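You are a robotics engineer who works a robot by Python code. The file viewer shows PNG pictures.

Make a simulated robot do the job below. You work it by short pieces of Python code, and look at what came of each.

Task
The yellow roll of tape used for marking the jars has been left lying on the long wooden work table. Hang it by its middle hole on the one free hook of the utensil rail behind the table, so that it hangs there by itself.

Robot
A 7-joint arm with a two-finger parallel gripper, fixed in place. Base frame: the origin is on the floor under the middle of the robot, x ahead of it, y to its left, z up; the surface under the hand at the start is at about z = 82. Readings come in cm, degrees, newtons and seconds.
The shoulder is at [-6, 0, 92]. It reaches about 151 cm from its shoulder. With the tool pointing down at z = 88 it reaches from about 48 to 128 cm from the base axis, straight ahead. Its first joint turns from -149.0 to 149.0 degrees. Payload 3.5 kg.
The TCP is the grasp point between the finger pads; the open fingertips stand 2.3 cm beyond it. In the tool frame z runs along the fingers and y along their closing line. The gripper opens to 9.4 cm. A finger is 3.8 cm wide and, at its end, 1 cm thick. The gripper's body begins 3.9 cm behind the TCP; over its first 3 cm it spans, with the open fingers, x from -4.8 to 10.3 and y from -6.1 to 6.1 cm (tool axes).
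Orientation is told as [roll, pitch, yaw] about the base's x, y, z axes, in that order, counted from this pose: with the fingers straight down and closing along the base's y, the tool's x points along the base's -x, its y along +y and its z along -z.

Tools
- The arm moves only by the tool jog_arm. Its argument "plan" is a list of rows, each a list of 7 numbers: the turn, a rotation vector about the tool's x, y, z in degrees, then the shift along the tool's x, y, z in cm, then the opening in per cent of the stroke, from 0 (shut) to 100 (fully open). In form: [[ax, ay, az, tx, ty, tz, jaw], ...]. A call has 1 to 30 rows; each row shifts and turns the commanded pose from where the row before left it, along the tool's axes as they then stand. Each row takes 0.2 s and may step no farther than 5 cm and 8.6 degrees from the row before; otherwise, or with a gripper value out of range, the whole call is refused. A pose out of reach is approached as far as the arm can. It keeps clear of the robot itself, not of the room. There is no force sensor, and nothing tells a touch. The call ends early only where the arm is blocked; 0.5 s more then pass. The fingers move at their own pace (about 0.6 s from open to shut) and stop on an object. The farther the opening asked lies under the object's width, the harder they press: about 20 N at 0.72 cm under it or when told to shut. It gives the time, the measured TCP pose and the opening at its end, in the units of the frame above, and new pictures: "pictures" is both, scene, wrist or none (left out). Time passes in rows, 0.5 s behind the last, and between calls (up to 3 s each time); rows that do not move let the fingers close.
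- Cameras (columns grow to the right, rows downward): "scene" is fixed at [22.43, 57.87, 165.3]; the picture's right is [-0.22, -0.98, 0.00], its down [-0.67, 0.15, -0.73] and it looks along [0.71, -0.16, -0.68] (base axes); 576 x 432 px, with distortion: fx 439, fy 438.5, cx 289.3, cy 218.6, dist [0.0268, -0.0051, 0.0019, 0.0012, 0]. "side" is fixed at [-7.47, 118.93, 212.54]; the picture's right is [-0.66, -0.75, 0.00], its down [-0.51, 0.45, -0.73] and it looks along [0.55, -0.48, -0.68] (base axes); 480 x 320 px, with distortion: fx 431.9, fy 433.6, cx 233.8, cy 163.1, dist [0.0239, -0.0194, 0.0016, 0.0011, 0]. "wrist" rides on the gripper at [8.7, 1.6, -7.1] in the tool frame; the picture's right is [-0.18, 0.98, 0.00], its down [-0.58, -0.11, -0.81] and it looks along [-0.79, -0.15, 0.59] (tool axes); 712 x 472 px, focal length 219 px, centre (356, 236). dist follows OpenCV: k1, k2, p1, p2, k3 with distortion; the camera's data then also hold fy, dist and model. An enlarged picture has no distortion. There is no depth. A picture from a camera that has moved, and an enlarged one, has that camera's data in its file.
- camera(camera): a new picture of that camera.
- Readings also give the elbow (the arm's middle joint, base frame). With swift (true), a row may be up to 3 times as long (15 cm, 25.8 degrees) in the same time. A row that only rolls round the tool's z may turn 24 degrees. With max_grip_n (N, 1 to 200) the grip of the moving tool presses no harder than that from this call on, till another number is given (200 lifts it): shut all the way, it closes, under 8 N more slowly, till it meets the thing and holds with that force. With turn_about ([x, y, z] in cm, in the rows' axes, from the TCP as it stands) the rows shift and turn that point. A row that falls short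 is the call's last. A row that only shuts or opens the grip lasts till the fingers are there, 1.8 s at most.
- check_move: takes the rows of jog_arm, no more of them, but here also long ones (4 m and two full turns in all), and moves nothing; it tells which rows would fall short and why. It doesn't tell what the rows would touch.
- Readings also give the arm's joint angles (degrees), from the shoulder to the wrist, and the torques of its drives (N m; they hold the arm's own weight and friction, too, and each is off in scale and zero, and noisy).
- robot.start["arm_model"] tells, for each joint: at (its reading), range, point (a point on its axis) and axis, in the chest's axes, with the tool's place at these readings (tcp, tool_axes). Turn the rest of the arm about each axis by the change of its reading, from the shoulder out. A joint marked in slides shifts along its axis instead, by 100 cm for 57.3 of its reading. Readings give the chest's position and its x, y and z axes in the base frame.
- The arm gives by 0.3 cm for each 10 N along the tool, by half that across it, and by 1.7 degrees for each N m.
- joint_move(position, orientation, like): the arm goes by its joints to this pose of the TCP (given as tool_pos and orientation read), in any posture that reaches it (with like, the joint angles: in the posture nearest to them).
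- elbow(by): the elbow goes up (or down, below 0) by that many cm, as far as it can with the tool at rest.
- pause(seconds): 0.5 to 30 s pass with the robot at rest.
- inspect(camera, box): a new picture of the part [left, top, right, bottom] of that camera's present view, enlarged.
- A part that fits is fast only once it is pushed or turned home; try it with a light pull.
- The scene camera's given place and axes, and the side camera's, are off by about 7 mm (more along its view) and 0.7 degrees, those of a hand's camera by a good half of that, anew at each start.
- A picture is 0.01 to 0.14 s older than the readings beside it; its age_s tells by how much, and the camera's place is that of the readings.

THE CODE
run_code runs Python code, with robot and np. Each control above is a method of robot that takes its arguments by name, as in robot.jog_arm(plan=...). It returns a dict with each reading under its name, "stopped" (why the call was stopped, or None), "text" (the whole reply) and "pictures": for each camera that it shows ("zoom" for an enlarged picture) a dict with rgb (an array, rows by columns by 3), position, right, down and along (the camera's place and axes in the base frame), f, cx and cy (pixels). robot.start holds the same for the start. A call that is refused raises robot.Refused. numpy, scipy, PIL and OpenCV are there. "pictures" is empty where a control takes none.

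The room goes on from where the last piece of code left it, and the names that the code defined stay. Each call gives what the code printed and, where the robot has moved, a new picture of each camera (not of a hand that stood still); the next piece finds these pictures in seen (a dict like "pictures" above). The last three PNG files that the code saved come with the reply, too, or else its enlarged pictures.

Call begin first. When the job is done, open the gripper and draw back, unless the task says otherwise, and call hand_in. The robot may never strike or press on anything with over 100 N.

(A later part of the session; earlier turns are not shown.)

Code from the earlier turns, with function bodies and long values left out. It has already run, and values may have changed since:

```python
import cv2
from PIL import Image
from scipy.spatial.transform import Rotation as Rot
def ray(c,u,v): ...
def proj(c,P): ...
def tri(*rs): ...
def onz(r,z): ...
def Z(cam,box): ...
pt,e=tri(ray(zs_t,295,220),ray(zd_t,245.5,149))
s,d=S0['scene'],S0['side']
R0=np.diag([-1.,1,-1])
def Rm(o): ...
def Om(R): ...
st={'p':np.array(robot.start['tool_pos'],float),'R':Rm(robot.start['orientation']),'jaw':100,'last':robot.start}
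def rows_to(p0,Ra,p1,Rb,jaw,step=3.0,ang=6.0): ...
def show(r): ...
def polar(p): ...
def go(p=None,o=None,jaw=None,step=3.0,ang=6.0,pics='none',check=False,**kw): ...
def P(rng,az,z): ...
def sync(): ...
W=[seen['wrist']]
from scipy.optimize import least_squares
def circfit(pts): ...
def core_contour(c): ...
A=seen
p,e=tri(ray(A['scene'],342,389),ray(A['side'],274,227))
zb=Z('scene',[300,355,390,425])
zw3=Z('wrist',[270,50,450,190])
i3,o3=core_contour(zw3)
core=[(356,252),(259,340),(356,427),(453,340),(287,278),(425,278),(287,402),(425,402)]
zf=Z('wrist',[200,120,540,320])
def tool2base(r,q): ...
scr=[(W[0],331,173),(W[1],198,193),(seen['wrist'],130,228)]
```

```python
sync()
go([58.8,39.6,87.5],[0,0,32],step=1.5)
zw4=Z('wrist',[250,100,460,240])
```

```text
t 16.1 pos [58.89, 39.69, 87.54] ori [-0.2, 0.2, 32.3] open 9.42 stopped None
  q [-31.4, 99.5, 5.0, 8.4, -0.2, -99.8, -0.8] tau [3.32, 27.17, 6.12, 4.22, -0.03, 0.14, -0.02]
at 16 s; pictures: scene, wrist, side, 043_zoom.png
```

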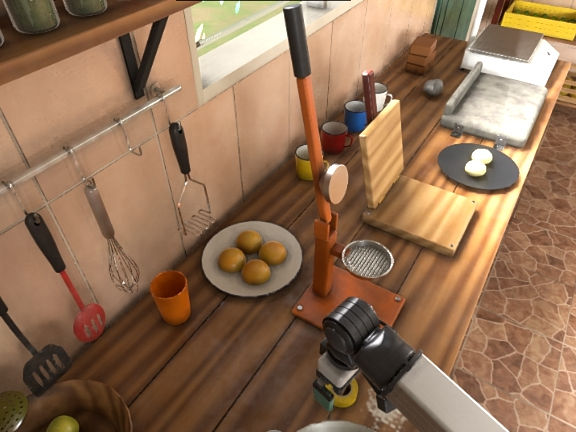

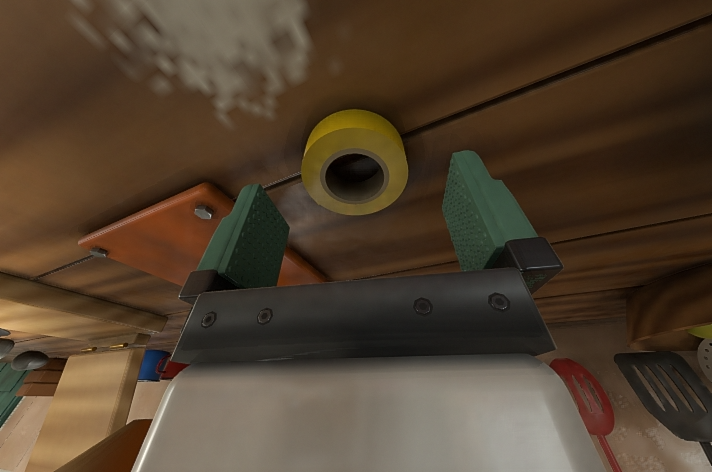

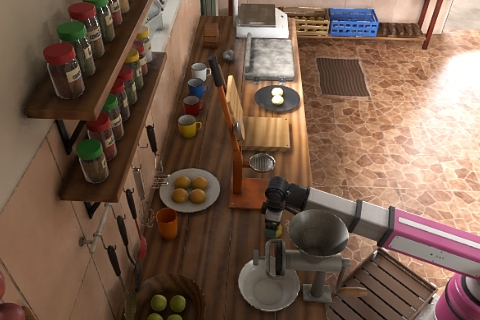

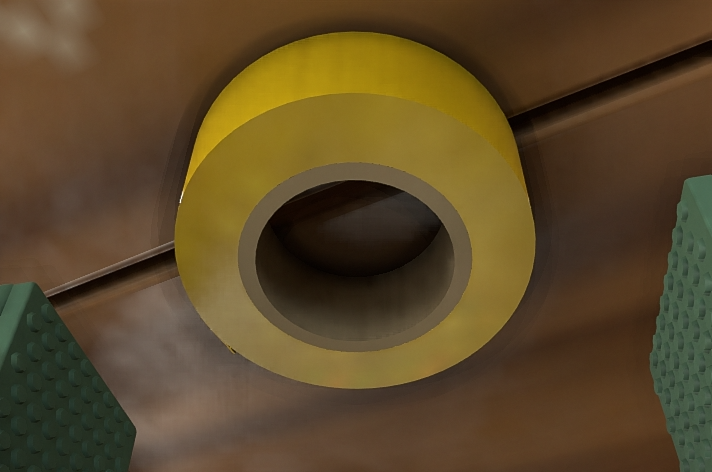

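```python
for z in (83.5,84,84.25,84.5,85):
    c3=circfit(np.array([onz(ray(zw3,*p),z) for p in [(356,192),(207,330),(356,463),(505,330)]]))
    c4=circfit(np.array([onz(ray(zw4,*p),z) for p in [(356,93),(175,241),(356,388),(535,241)]]))
    print(z,c3[0],round(c3[1],3),c4[0],round(c4[1],3),[(h,round(float(np.linalg.norm(onz(ray(zw4,356,31),z-h)[:2]-c4[0])),2)) for h in (1.8,2,2.2,2.4)], 'hole',circfit(np.array([onz(ray(zw4,*p),z) for p in [(356,180),(256,260),(356,341),(454,260)]]))[1])
```

```text
83.5 [59.28 39.83] 3.342 [59.31 39.94] 3.359 [(1.8, 3.48), (2, 3.4), (2.2, 3.31), (2.4, 3.22)] hole 1.8777164557907462
84 [58.98 39.7 ] 3.231 [58.93 39.79] 3.209 [(1.8, 3.29), (2, 3.21), (2.2, 3.12), (2.4, 3.03)] hole 1.7941137640804374
84.25 [58.83 39.63] 3.175 [58.74 39.72] 3.134 [(1.8, 3.2), (2, 3.11), (2.2, 3.03), (2.4, 2.94)] hole 1.7523124182273409
84.5 [58.68 39.57] 3.119 [58.55 39.65] 3.06 [(1.8, 3.1), (2, 3.02), (2.2, 2.93), (2.4, 2.84)] hole 1.7105110723713415
85 [58.38 39.44] 3.007 [58.17 39.51] 2.91 [(1.8, 2.91), (2, 2.83), (2.2, 2.74), (2.4, 2.65)] hole 1.6269083806636453
at 16 s; pictures: none, as the robot has not moved
```

```python
go([58.85,39.65,84.7],step=1.0)
w=robot.camera(camera='wrist')['pictures']['wrist']
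Image.fromarray(w['rgb']).save('pre.png')
r=robot.jog_arm(plan=[[0,0,0,0,0,0,0]],max_grip_n=20);show(r)
r=robot.jog_arm(plan=[[0,0,0,0,0,0,0]]*2);show(r);st['jaw']=0;st['last']=r
```

```text
t 17.0 pos [59.06, 39.73, 84.76] ori [-0.1, 0.2, 32.3] open 9.42 stopped None
  q [-31.4, 97.5, 4.9, 8.3, -0.2, -97.8, -0.8] tau [2.96, 27.94, 5.1, 2.99, -0.07, 0.07, -0.01]
t 18.2 pos [58.9, 39.75, 84.82] ori [-0.4, 0.3, 32.2] open 6.12 stopped None
  q [-31.5, 97.5, 4.9, 8.2, -0.4, -97.8, -0.7] tau [3.3, 26.54, 4.78, 3.18, -0.11, -0.01, 0.03]
t 18.7 pos [58.9, 39.75, 84.82] ori [-0.4, 0.3, 32.2] open 6.12 stopped None
  q [-31.5, 97.5, 4.9, 8.2, -0.4, -97.8, -0.7] tau [2.69, 26.41, 4.75, 2.91, -0.08, 0.02, -0.02]
at 19 s; pictures: scene, wrist, side, pre.png
```

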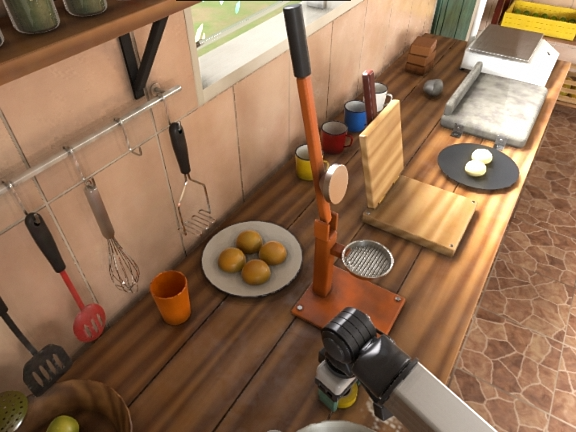

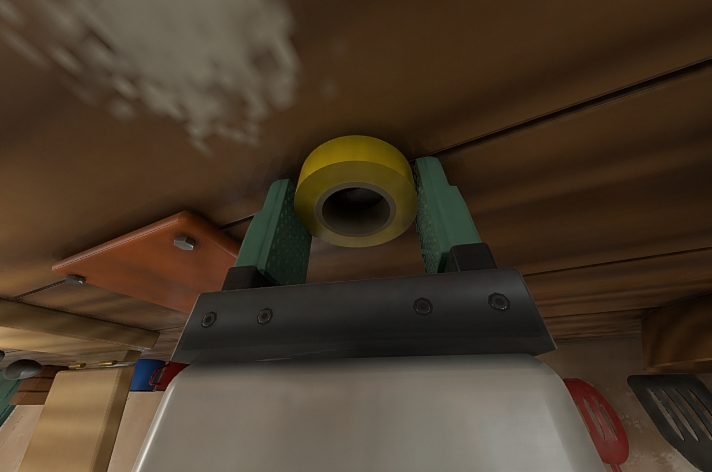

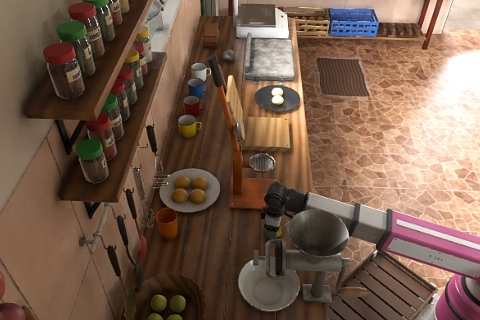

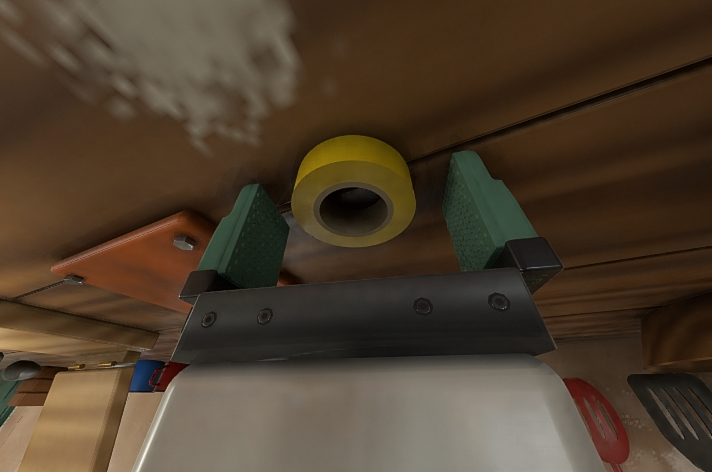

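```python
go([58.85,39.65,95],[0,-3,32],step=2.0)
zt=Z('wrist',[266,125,446,255])
zfun=Z('side',[275,195,365,265])
```

```text
t 20.5 pos [59.08, 39.81, 94.99] ori [-0.6, -3.0, 32.2] open 6.12 stopped None
  q [-31.6, 105.1, 5.3, 8.5, -0.4, -102.0, -0.7] tau [2.54, 27.6, 10.01, 6.7, -0.09, -0.01, -0.08]
at 21 s; pictures: scene, wrist, side, 053_zoom.png, 054_zoom.png
```

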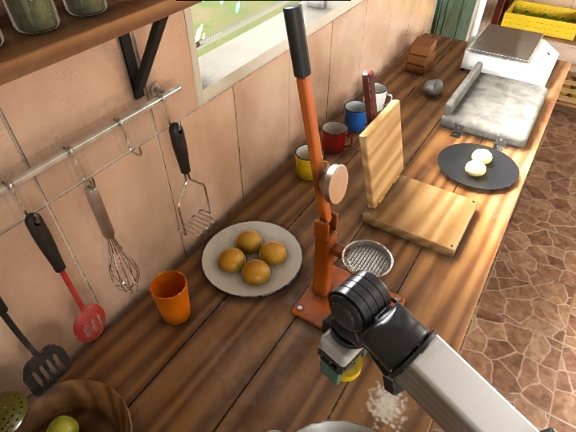

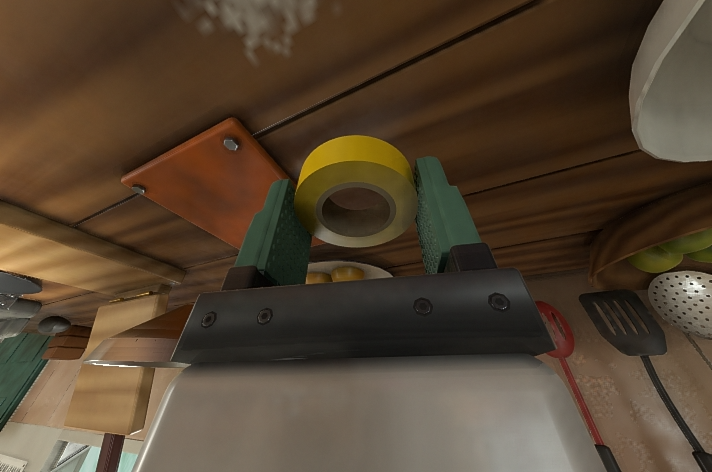

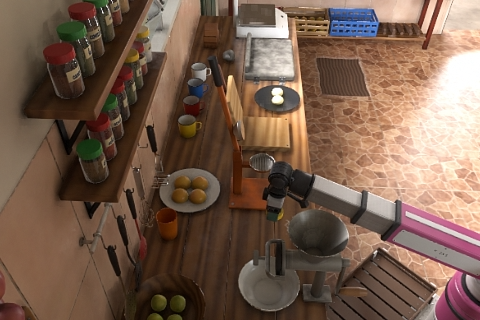

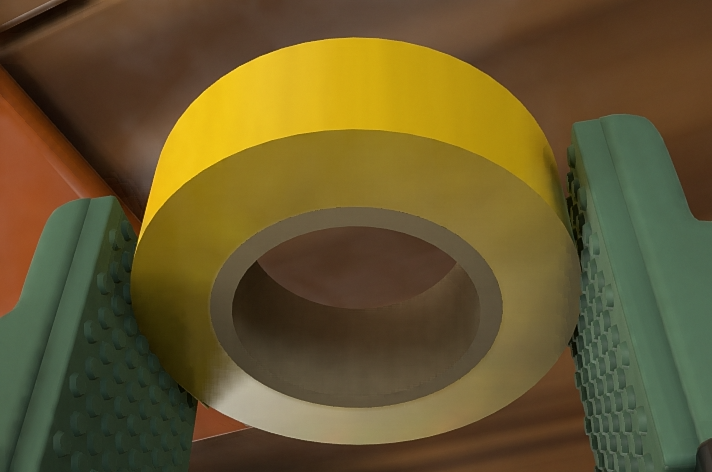

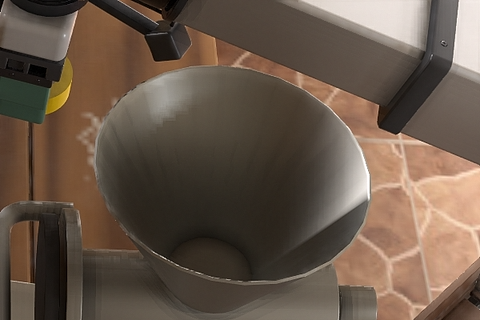

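```python
def intool(c,r):
    R=Rm(r['orientation']);p=np.array(r['tool_pos']);c2=dict(c)
    c2['position']=R.T@(np.array(c['position'])-p)
    for k in ('right','down','along'):c2[k]=R.T@np.array(c[k])
    return c2
ztt=intool(zt,st['last']);print(ztt['position'],ztt['along'])
for z in (0.6,0.8,1.0,1.2):
    c=circfit(np.array([onz(ray(ztt,*p),z) for p in [(356,129),(131,287),(356,444),(581,287)]]))
    print(z,c,[(h,round(float(np.linalg.norm(onz(ray(ztt,356,37),z+h)[:2]-c[0])),2)) for h in (1.8,2,2.2)],circfit(np.array([onz(ray(ztt,*p),z) for p in [(356,226),(232,312),(356,408),(480,312)]]))[1])
rim=[(205,66),(96,160),(250,284),(370,190),(320,98),(130,92),(125,232),(340,258)]
for z in (112,114,116,118):
    c,r_,e=circfit(np.array([onz(ray(zfun,*p),z) for p in rim]))
    print(z,c,r_,polar([*c,z]),[round(float(np.linalg.norm(onz(ray(zb,*p),z)[:2]-c)),1) for p in [(180,405),(280,405),(75,428),(385,430)]])
```

```text
[ 8.61  1.81 -7.22] [-0.79 -0.15  0.59]
0.6 (array([0.1 , 0.23]), np.float64(3.225958106959806), np.float64(0.017795822915558427)) [(1.8, 3.33), (2, 3.22), (2.2, 3.11)] 1.9065740351872158
0.8 (array([-0.12,  0.19]), np.float64(3.3084642985166672), np.float64(0.018250963846005344)) [(1.8, 3.44), (2, 3.33), (2.2, 3.22)] 1.955336033126718
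1.0 (array([-0.33,  0.15]), np.float64(3.3909704900735274), np.float64(0.018706104776451432)) [(1.8, 3.55), (2, 3.44), (2.2, 3.33)] 2.004098031066218
1.2 (array([-0.55,  0.11]), np.float64(3.473476681630388), np.float64(0.019161245706898228)) [(1.8, 3.66), (2, 3.55), (2.2, 3.44)] 2.0528600290057204
112 [34.59 48.68] 8.661077518556203 (63.4, 50.2, 112.0) [8.4, 8.2, 8.6, 8.0]
114 [33.75 50.08] 8.488786340546097 (63.9, 51.6, 114.0) [8.5, 8.5, 8.5, 8.5]
116 [32.92 51.47] 8.31649516253622 (64.5, 52.9, 116.0) [8.8, 9.0, 8.5, 9.1]
118 [32.08 52.87] 8.14420398452636 (65.2, 54.2, 118.0) [9.1, 9.5, 8.7, 9.8]
at 21 s; pictures: none, as the robot has not moved
```

```python
def Rt(yaw,elev,roll=0): return Rot.from_euler('z',yaw,degrees=True).as_matrix()@Rot.from_euler('y',-(90+elev),degrees=True).as_matrix()@R0@Rot.from_euler('z',roll,degrees=True).as_matrix()
def bywrist(w,R): return w+17.2*R[:,2]
sync()
R=Rt(34,-60);go(bywrist(P(77,32.3,114),R),R,step=2.5,ang=5)
R=Rt(37,-30);go(bywrist(P(79,32.6,116),R),R,step=2.5,ang=5)
R=Rt(44,-5);go(bywrist(P(84,33,119),R),R,step=2.5,ang=5)
```

```text
t 22.3 pos [66.12, 46.12, 99.13] ori [0.4, -30.0, 33.6] open 6.12 stopped None
  q [-32.3, 106.1, 5.9, 9.0, 1.1, -76.1, -1.4] tau [3.09, 27.61, 11.5, 8.06, 0.03, 0.68, -0.05]
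t 24.2 pos [72.32, 51.55, 107.5] ori [0.1, -59.8, 37.0] open 6.12 stopped None
  q [-32.5, 107.1, 6.6, 9.7, 5.4, -47.5, -5.8] tau [2.84, 29.42, 11.57, 7.75, -0.02, 1.05, 0.01]
t 26.0 pos [76.7, 57.46, 117.47] ori [4.3, -85.1, 39.6] open 6.12 stopped None
  q [-32.9, 107.9, 8.3, 11.3, 26.1, -25.2, -24.4] tau [3.05, 31.64, 12.33, 8.33, 0.25, 1.18, -0.02]
at 26 s; pictures: scene, wrist, side
```

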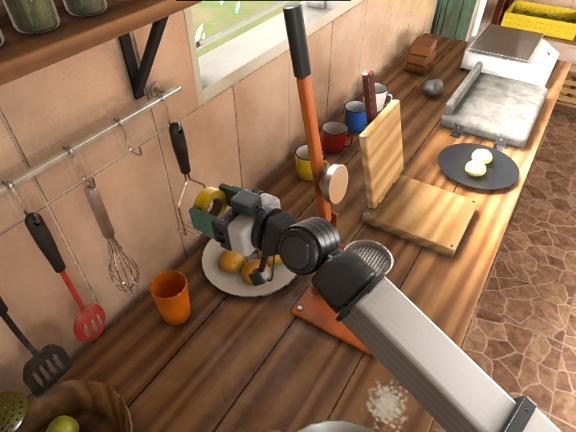

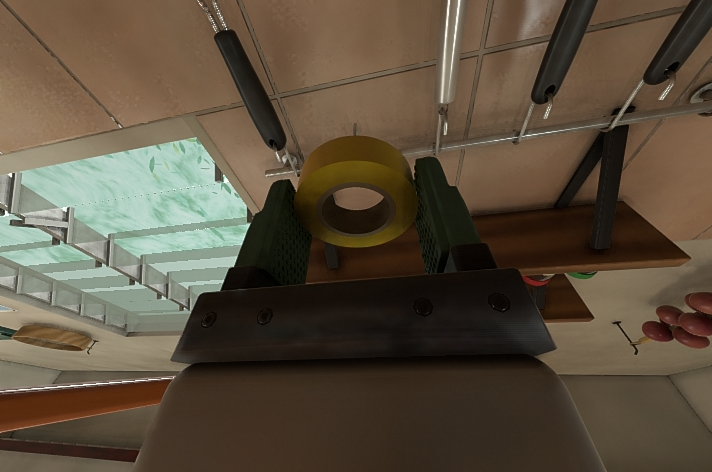

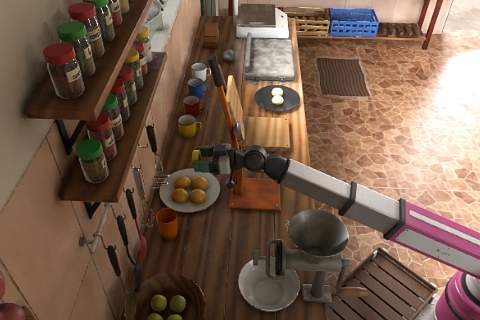

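```python
nv=np.array([1,1,0])/2**.5;tv=np.array([-1,1,0])/2**.5;zv=np.array([0,0,1.])
def NT(n,t,z):return n*nv+t*tv+z*zv
def nt(p):p=np.array(p);return np.array([p@nv,p@tv,p[2]])
sync()
V=[]
def wristpolar(p,R): return polar(np.array(p)-17.2*R[:,2])
R=Rt(45,0);p=NT(102,-14.8,125);print(wristpolar(p,R))
go(p,R,step=2,ang=4)
zA=Z('wrist',[280,50,440,160]);V.append((zA,st['last']))
zsA=Z('scene',[100,105,220,195]);zdA=Z('side',[135,115,225,175])
```

```text
(91.1, 32.9, 125.0)
t 28.2 pos [82.53, 61.78, 125.05] ori [-58.2, -89.7, 103.4] open 6.12 stopped None
  q [-32.9, 110.0, 10.8, 13.7, 32.1, -23.3, -30.0] tau [3.14, 34.35, 13.74, 9.39, 0.09, 0.97, -0.02]
at 28 s; pictures: scene, wrist, side, 065_zoom.png, 066_zoom.png, 067_zoom.png
```

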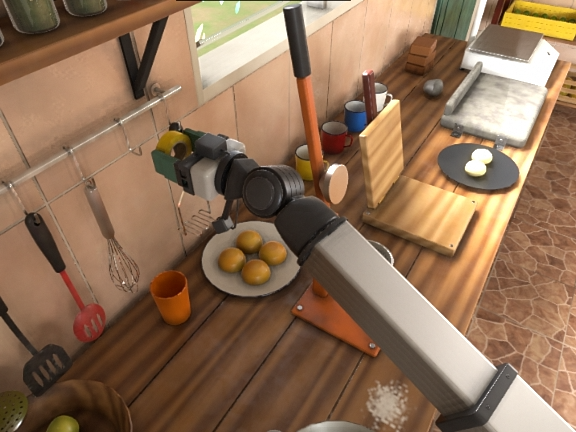

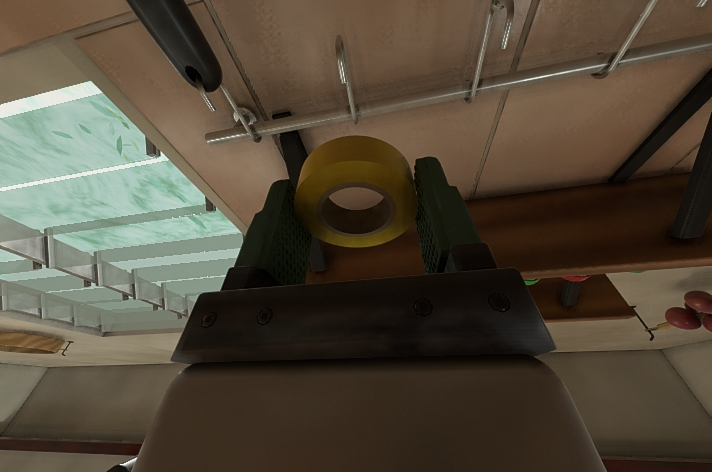

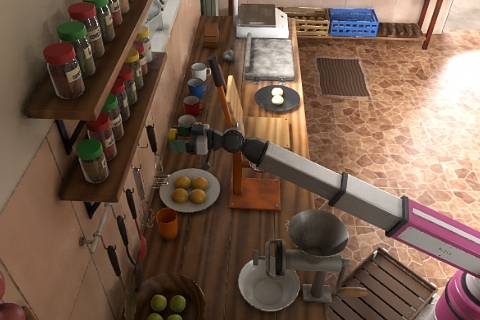

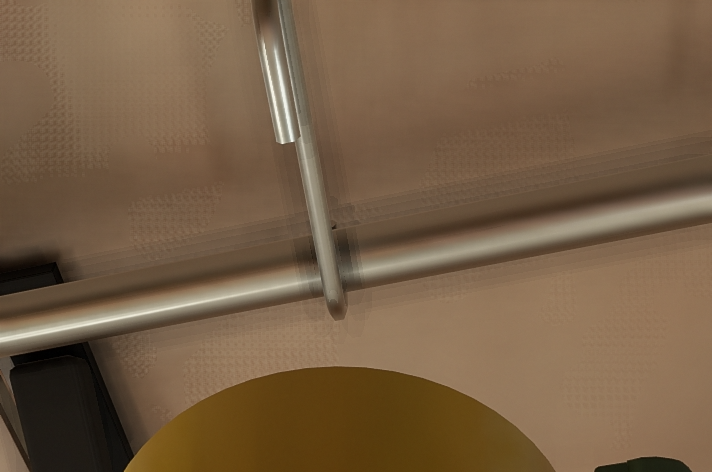

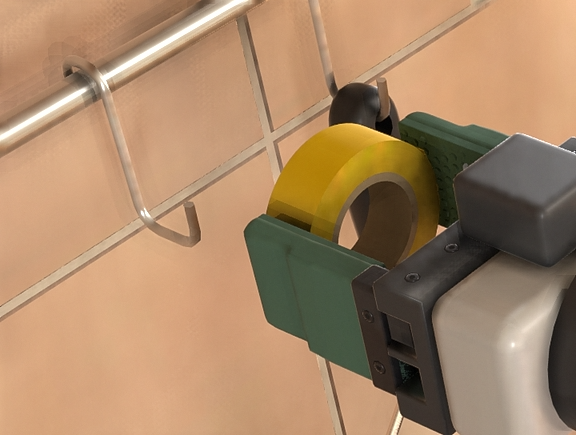

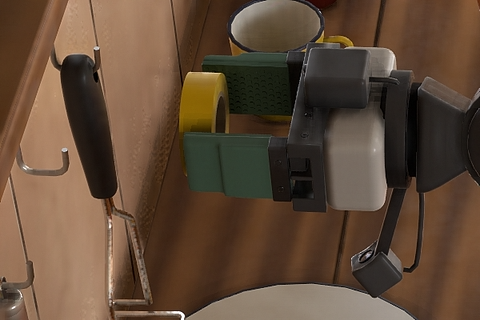

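```python
V=[]
def hookzoom(center=NT(114.3,-14.8,124.5),half=62):
    w=robot.camera(camera='wrist')['pictures']['wrist']
    u,v=proj(w,center)[0];u=float(np.clip(u,half*1.5,712-half*1.5));v=float(np.clip(v,half,472-half))
    z=Z('wrist',[int(u-half*1.5),int(v-half),int(u+half*1.5),int(v+half)]);V.append((z,st['last']));return z
z=hookzoom();Image.fromarray(z['rgb']).save('h0.png')
R=Rt(50,0);p=NT(103,-9,123.5);print(wristpolar(p,R));go(p,R,step=2,ang=4)
z=hookzoom();Image.fromarray(z['rgb']).save('h1.png')
R=Rt(36,0);p=NT(103,-20,123.5);print(wristpolar(p,R));go(p,R,step=2,ang=4)
z=hookzoom();Image.fromarray(z['rgb']).save('h2.png')
```

```text
(91.3, 35.7, 123.5)
t 29.4 pos [79.11, 66.6, 123.59] ori [-53.8, -89.5, 103.7] open 6.12 stopped None
  q [-35.7, 109.2, 10.8, 13.7, 37.2, -23.9, -35.1] tau [2.94, 34.62, 12.88, 9.09, 0.28, 0.96, -0.03]
(92.8, 31.6, 123.5)
t 31.1 pos [86.92, 58.88, 123.56] ori [-69.7, -89.6, 105.9] open 6.12 stopped None
  q [-31.6, 108.9, 11.2, 14.0, 13.6, -19.5, -13.1] tau [2.9, 35.04, 12.85, 8.61, 0.04, 1.23, 0.05]
at 31 s; pictures: scene, wrist, side, h0.png, h1.png, h2.png
```

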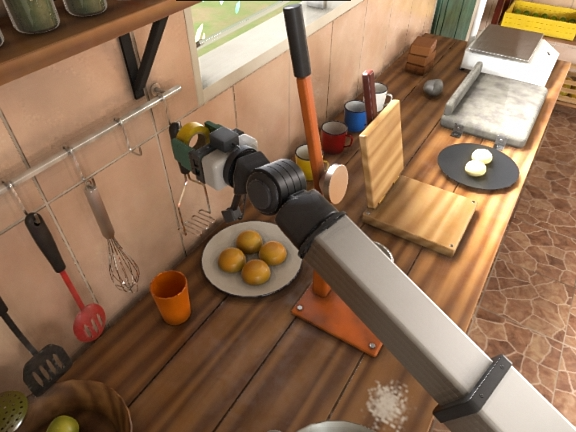

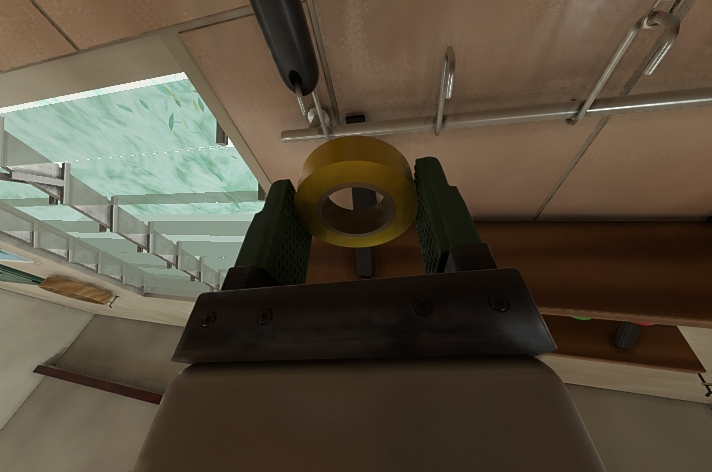

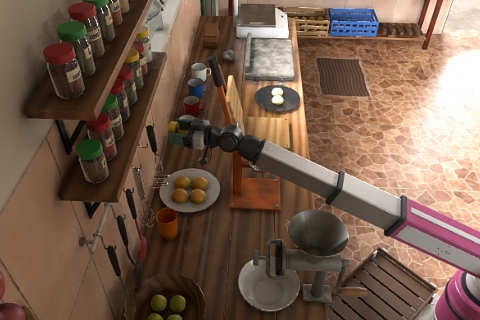

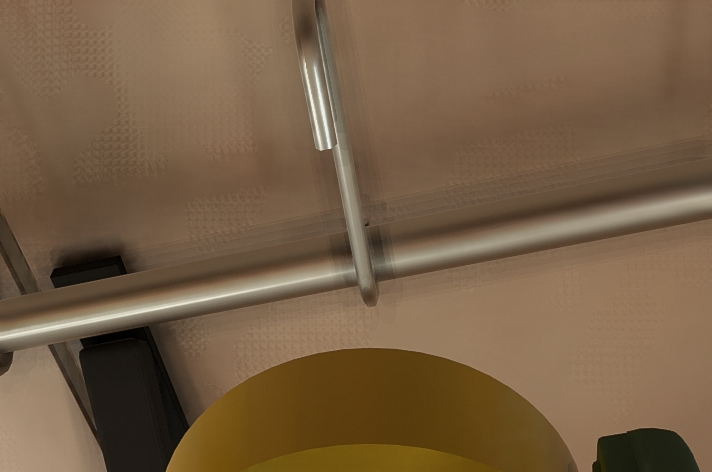

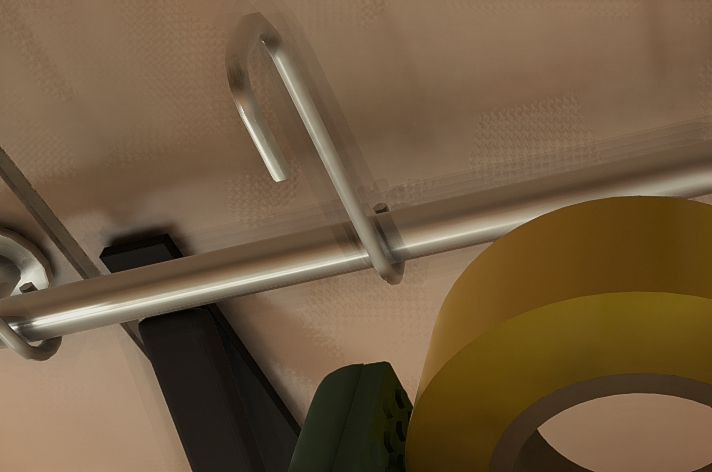

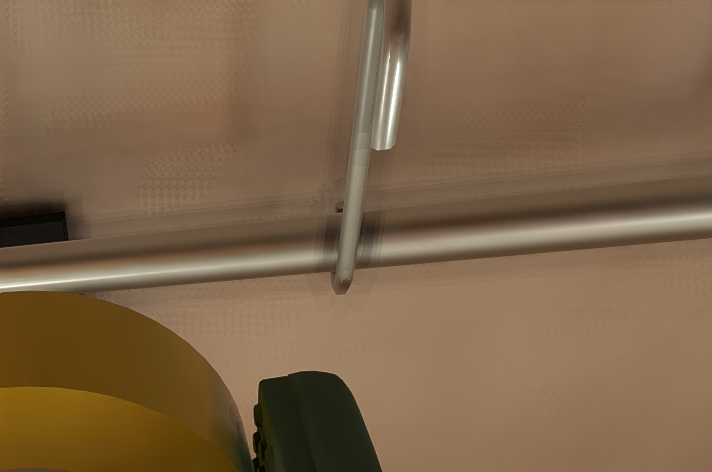

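```python
c0,c1,c2=[v[0] for v in V]
p,e=tri(ray(c0,325,148),ray(c1,281,178),ray(c2,383,148));print('tip',nt(p),e);tipw=p
p,e=tri(ray(c0,371,300),ray(c1,393,279),ray(c2,341,288));print('top',nt(p),e)
p,e=tri(ray(c0,367,226),ray(c1,381,207),ray(c2,339,205));print('back end',nt(p),e)
def ont(r,t):
    o,d=r;return o+d*(t-o@tv)/(d@tv)
t0=nt(tipw)[1]
for q in [(281,178),(237,85),(240,45),(255,22),(280,55),(330,160),(385,265)]: print(q,nt(ont(ray(c1,*q),t0)))
print('fixed',nt([90.27,69.37,122.33]),nt([90.49,69.6,120.6]),nt([92.17,71.27,120.58]))
rA=V[0][1]
tc=tool2base(rA,[0,0,0.8])[0];print('tape near face true',nt(tc))
p,e=tri(ray(zsA,377,226),ray(zdA,221,121));print(nt(p),e)
print(proj(zsA,tc),proj(zdA,tc))
# rail direction
for q in [(6,184),(181,90)]: print(nt(onz(ray(s,*q),127)))
```

```text
tip [112.15 -14.87 121.95] [0.06, 0.02, 0.05]
top [115.48 -14.87 126.35] [0.05, 0.01, 0.05]
back end [117.23 -14.89 125.35] [0.11, 0.05, 0.08]
(281, 178) [112.2  -14.87 121.96]
(237, 85) [112.44 -14.87 120.37]
(240, 45) [113.45 -14.87 120.09]
(255, 22) [114.68 -14.87 120.14]
(280, 55) [115.15 -14.87 120.9 ]
(330, 160) [115.11 -14.87 123.06]
(385, 265) [115.41 -14.87 125.89]
fixed [112.88 -14.78 122.33] [113.2  -14.77 120.6 ] [115.57 -14.78 120.58]
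tape near face true [102.84 -14.67 125.05]
[103.11 -14.69 125.09] [0.2, 0.2]
[[381.94 235.89]] [[225.2  118.35]]
[115.74   5.61 127.  ]
[114.67 -28.27 127.  ]
at 31 s; pictures: none, as the robot has not moved
```

```python
sync()
R=Rt(45,0)
go(NT(103,-14.9,121.15),R,step=2,ang=4)
def err():
    r=st['last'];Rr=Rm(r['orientation']);print('ntz',nt(r['tool_pos']),'rot err',np.degrees(Rot.from_matrix(Rr@R.T).as_rotvec()))
err();sync()
go(NT(107.5,-14.9,121.15),R,step=1.5);err()
def looks():
    a=Z('wrist',[266,80,446,250]);b=Z('scene',[110,115,190,175]);c=Z('side',[125,128,191,172]);return a,b,c
L1=looks()
```

```text
t 32.0 pos [83.46, 62.32, 121.11] ori [53.6, -89.8, -8.7] open 6.12 stopped None
  q [-32.9, 107.6, 10.8, 13.6, 34.7, -21.2, -32.7] tau [2.75, 35.42, 12.12, 8.35, 0.15, 1.01, 0.0]
ntz [103.08 -14.95 121.11] rot err [ 0.03  0.2  -0.1 ]
t 32.9 pos [86.6, 65.4, 121.34] ori [40.6, -89.7, 4.3] open 6.12 stopped None
  q [-33.5, 107.0, 12.1, 14.8, 34.3, -20.5, -32.3] tau [2.68, 36.15, 10.7, 6.98, 0.13, 1.1, 0.06]
ntz [107.48 -14.99 121.34] rot err [-0.02  0.3  -0.1 ]
at 33 s; pictures: scene, wrist, side, 084_zoom.png, 085_zoom.png, 086_zoom.png
```

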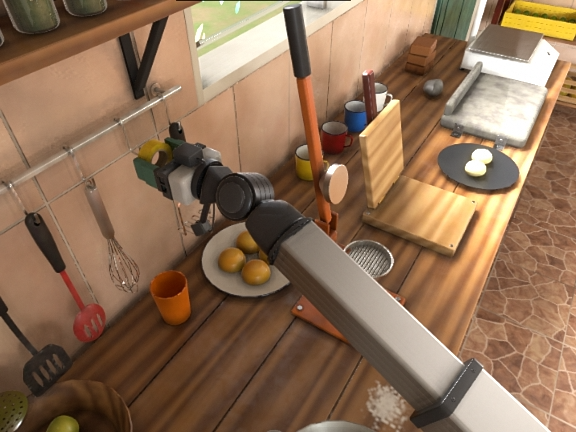

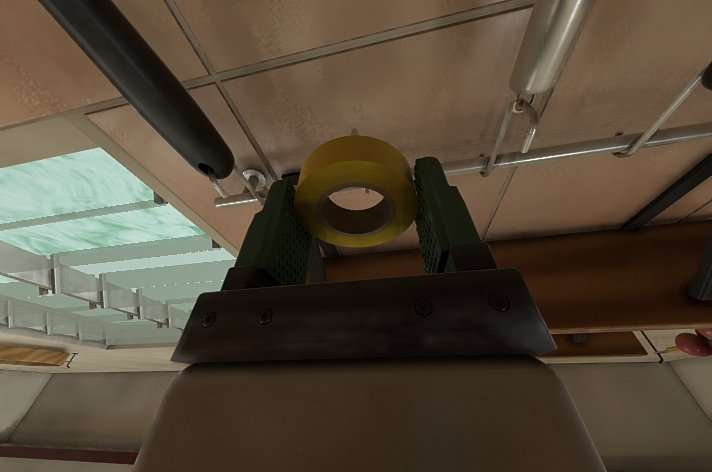

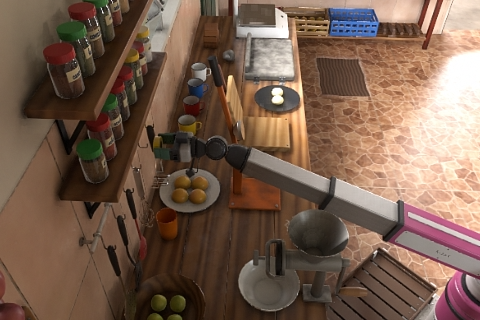

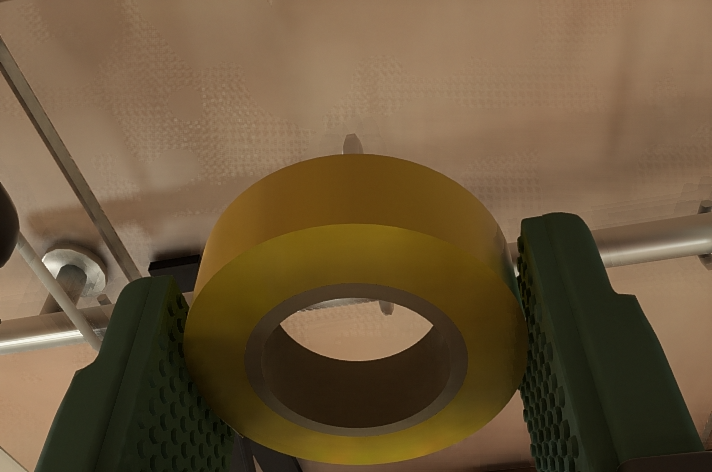

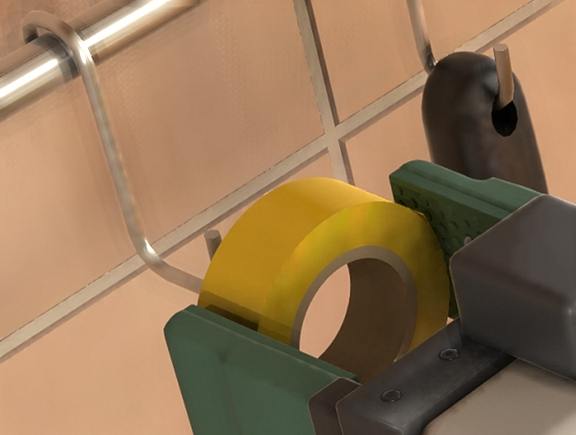

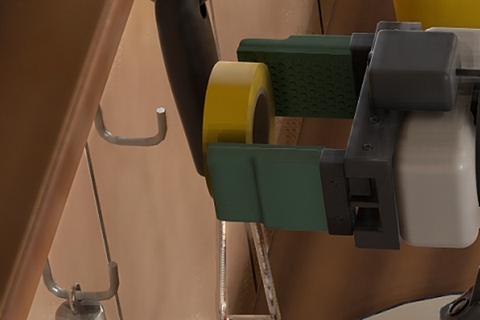

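```python
def circ(c,r,n=200):
    a=np.linspace(0,2*np.pi,n);return np.array([c+r*(np.cos(x)*tv+np.sin(x)*zv) for x in a])
def dcurve(cam,pts3,q):
    uv=proj(cam,pts3);return np.min(np.linalg.norm(uv-np.array(q),axis=1))/cam['f']*np.linalg.norm(pts3[0]-cam['position'])
obs=[(L1[1],3.2,0,[(380,202),(449,275),(258,325),(300,240),(425,220)]),(L1[1],2.1,0,[(368,246),(417,292),(293,345),(320,277)]),(L1[1],3.2,2,[(318,178),(198,303),(240,222)]),
     (L1[2],3.2,0,[(260,63),(275,118),(246,135)]),(L1[2],3.2,2,[(219,61),(203,125)])]
def res(x): return [dcurve(c,circ(NT(x[0]+dn,x[1],x[2]),r_,1500),q) for c,r_,dn,qs in obs for q in qs]
f=least_squares(res,[108.5,-14.9,121.3],diff_step=1e-4,x_scale=1);print(f.x,np.round(f.fun,2))
print('tip',nt(tri(ray(L1[1],212,234),ray(L1[2],161,111))[0]))
for i in (1,2):
    im=L1[i]['rgb'].copy()
    for r_,dn in ((3.2,0),(1.8,0),(3.2,2)):
        cv2.polylines(im,[proj(L1[i],circ(NT(f.x[0]+dn,f.x[1],f.x[2]),r_)).astype(np.int32)],False,(255,0,0),1)
    Image.fromarray(im).save(f'ov{i}.png')
print(proj(L1[0],[NT(115.48,-14.87,126.35),NT(114.68,-14.87,120.14)]))
```

```text
[108.55 -14.93 121.22] [0.07 0.08 0.   0.11 0.03 0.11 0.05 0.08 0.01 0.03 0.09 0.08 0.21 0.06
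 0.03 0.3  0.14]
tip [112.88 -14.75 122.32]
[[386.01 310.56]
 [348.89 141.81]]
at 33 s; pictures: ov1.png, ov2.png
```

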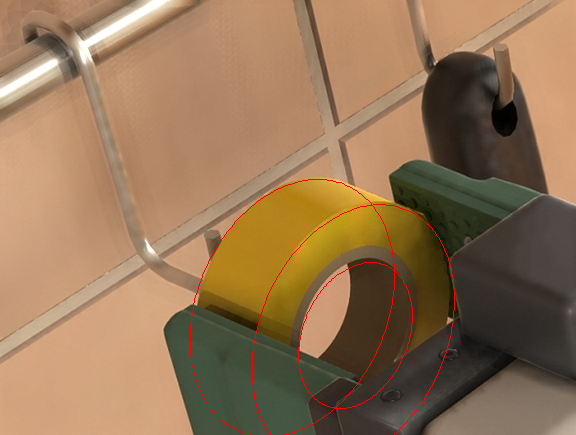

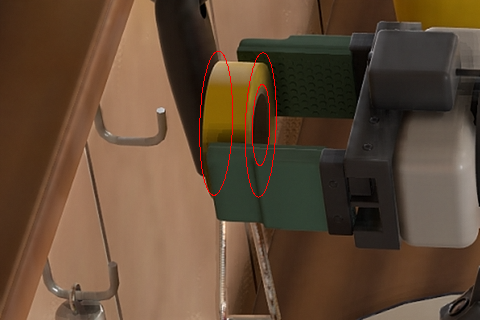

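```python
go(NT(110.6,-14.85,121.1),R,step=0.6);err()
L2=looks()
```

```text
t 34.5 pos [88.7, 67.64, 121.28] ori [44.7, -89.7, 0.1] open 6.12 stopped None
  q [-33.8, 106.5, 12.8, 15.6, 34.1, -19.9, -32.3] tau [2.6, 37.09, 11.73, 7.84, 0.27, 0.94, -0.01]
ntz [110.55 -14.89 121.28] rot err [-0.   0.3 -0.2]
at 34 s; pictures: scene, wrist, side, 090_zoom.png, 091_zoom.png, 092_zoom.png
```

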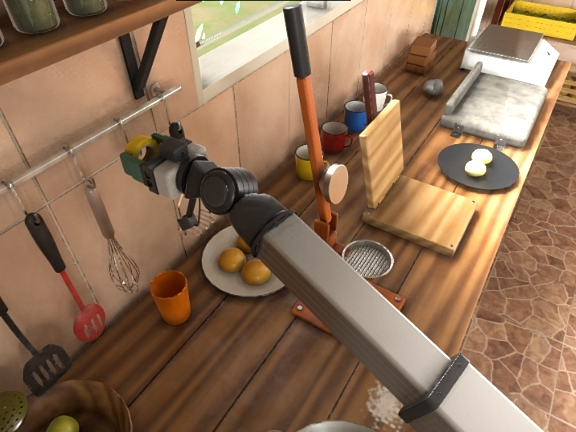

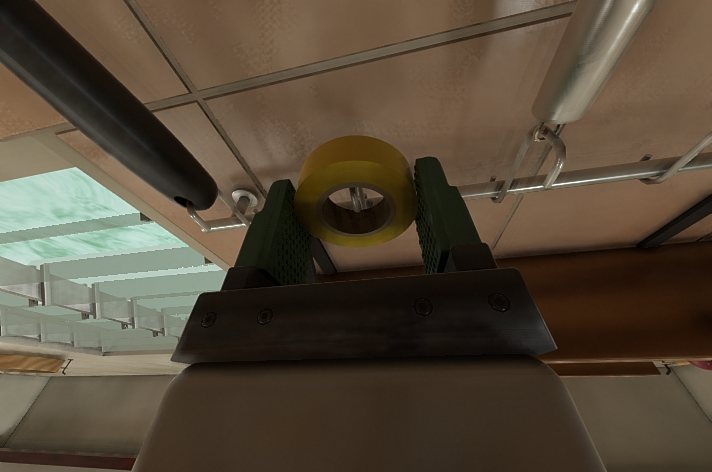

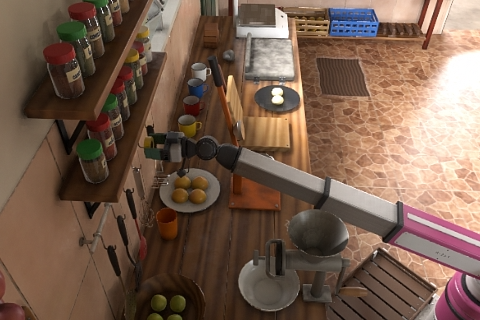

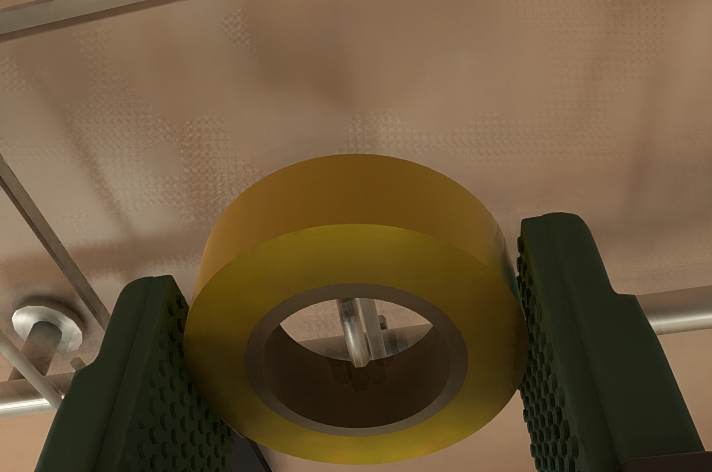

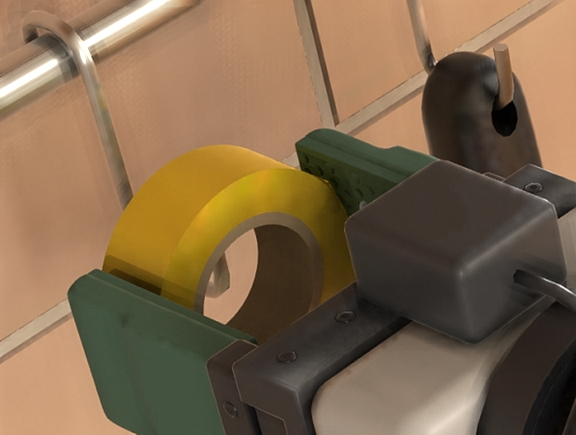

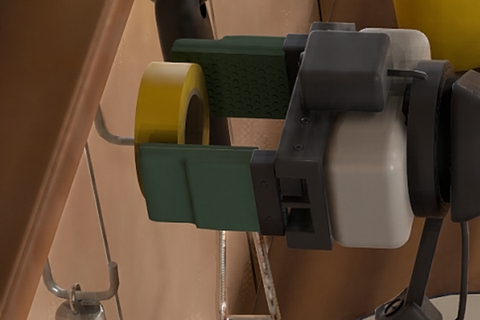

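```python
go(NT(112.0,-14.85,121.05),R,step=0.4);err()
L3=looks()
```

```text
t 35.5 pos [89.69, 68.76, 121.14] ori [44.3, -89.7, 0.5] open 6.12 stopped None
  q [-34.0, 106.2, 13.2, 15.9, 34.1, -19.5, -32.3] tau [2.41, 37.45, 10.59, 6.8, 0.09, 1.12, 0.0]
ntz [112.04 -14.8  121.14] rot err [-0.   0.3 -0.2]
at 36 s; pictures: scene, wrist, side, 096_zoom.png, 097_zoom.png, 098_zoom.png
```

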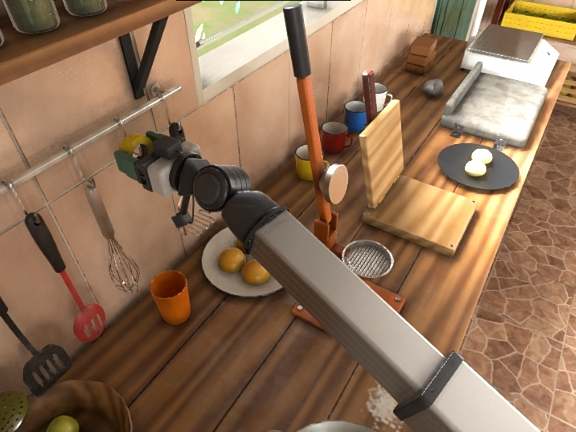

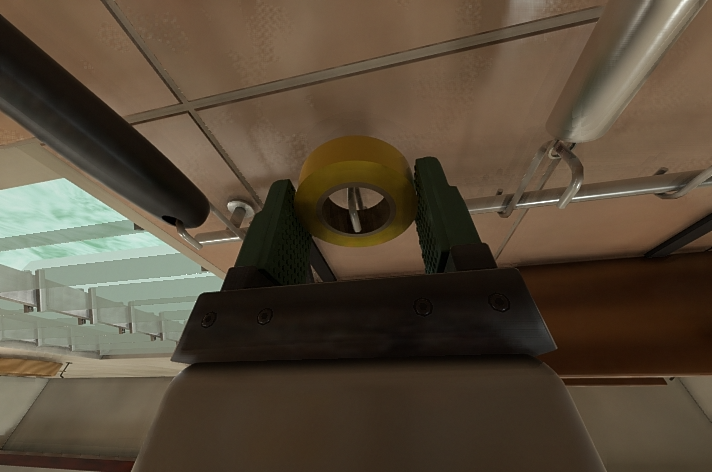

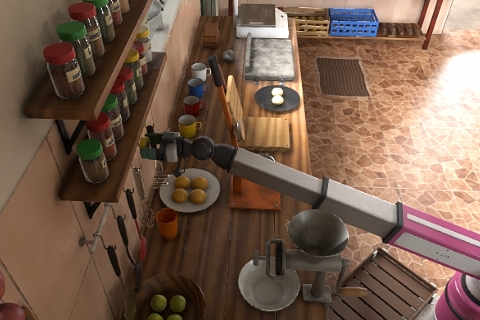

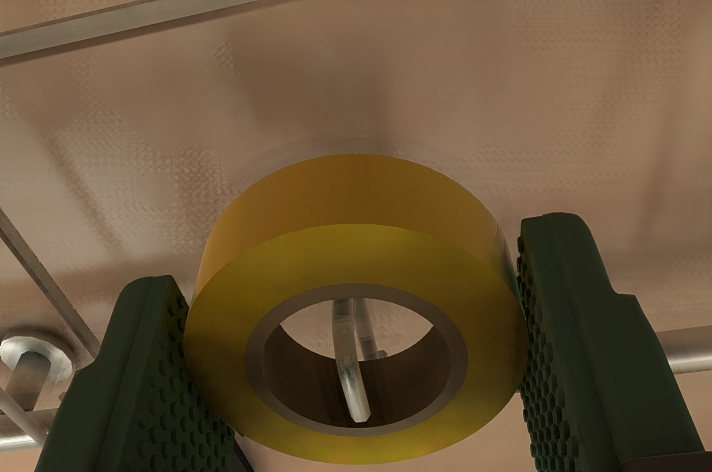

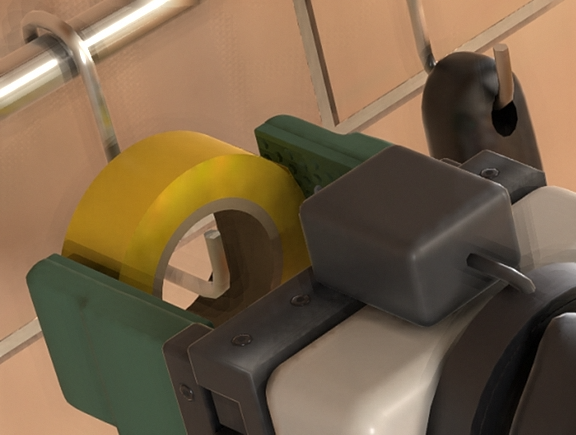

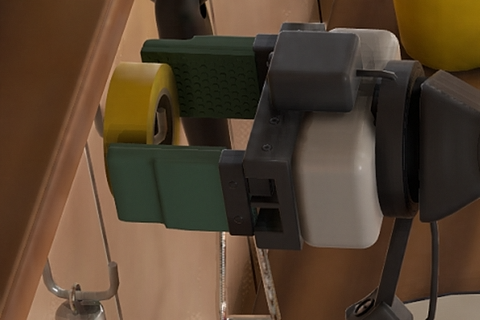

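```python
go(NT(112.4,-14.9,121.05),R,step=0.2);err()
go(NT(112.4,-14.9,120.0),R,step=0.3);err()
L4=looks()
```

```text
t 36.4 pos [90.08, 68.9, 121.21] ori [41.4, -89.7, 3.6] open 6.12 stopped None
  q [-34.0, 106.2, 13.4, 16.1, 34.1, -19.6, -32.4] tau [2.88, 37.66, 10.69, 7.6, 0.3, 1.06, -0.11]
ntz [112.42 -14.98 121.21] rot err [-0.02  0.3  -0.  ]
t 37.7 pos [90.0, 68.82, 120.2] ori [45.9, -89.7, -1.1] open 6.12 stopped None
  q [-34.0, 105.7, 13.3, 16.0, 35.0, -19.1, -33.3] tau [3.24, 37.53, 11.05, 7.82, 0.22, 0.95, -0.02]
ntz [112.3  -14.98 120.2 ] rot err [ 0.01  0.3  -0.2 ]
at 38 s; pictures: scene, wrist, side, 104_zoom.png, 105_zoom.png, 106_zoom.png
```

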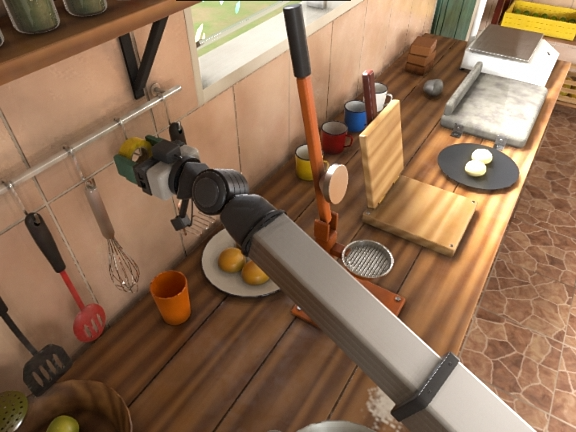

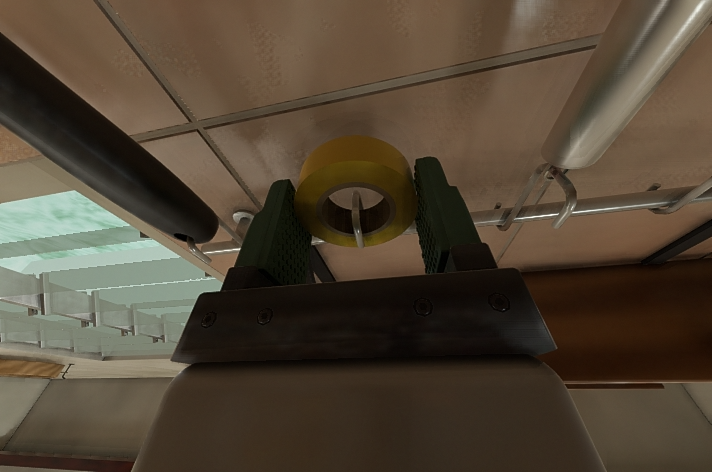

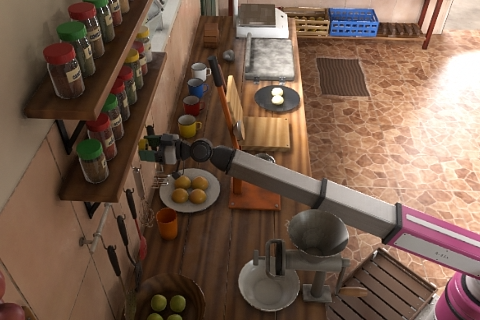

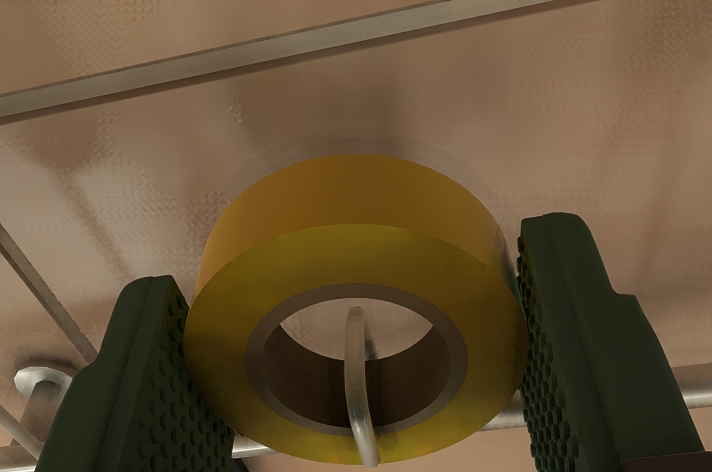

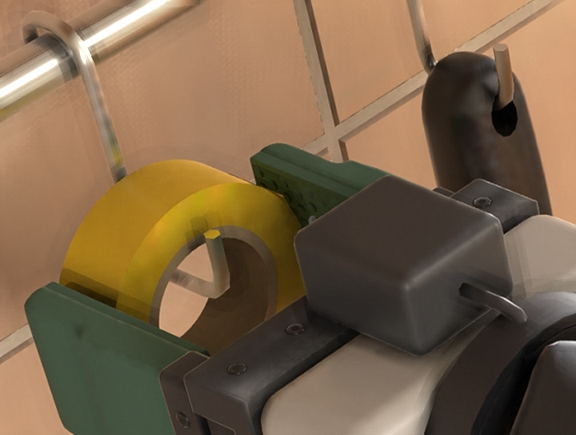

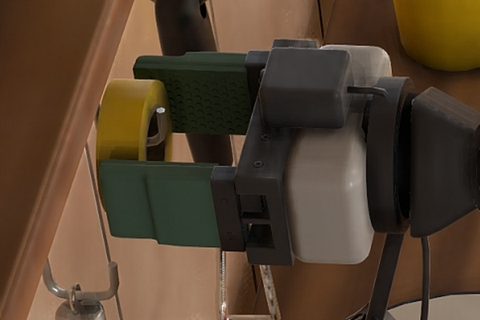

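```python
go(NT(112.4,-14.9,118.9),R,step=0.25);err()
L5=looks()
```

```text
t 38.9 pos [90.06, 68.85, 119.1] ori [66.7, -89.9, -22.0] open 6.12 stopped None
  q [-34.1, 105.1, 13.2, 15.9, 36.0, -18.5, -34.3] tau [1.85, 32.29, 8.33, 4.96, 0.08, 0.3, -0.02]
ntz [112.37 -15.   119.1 ] rot err [ 0.04  0.09 -0.3 ]
at 39 s; pictures: scene, wrist, side, 110_zoom.png, 111_zoom.png, 112_zoom.png
```

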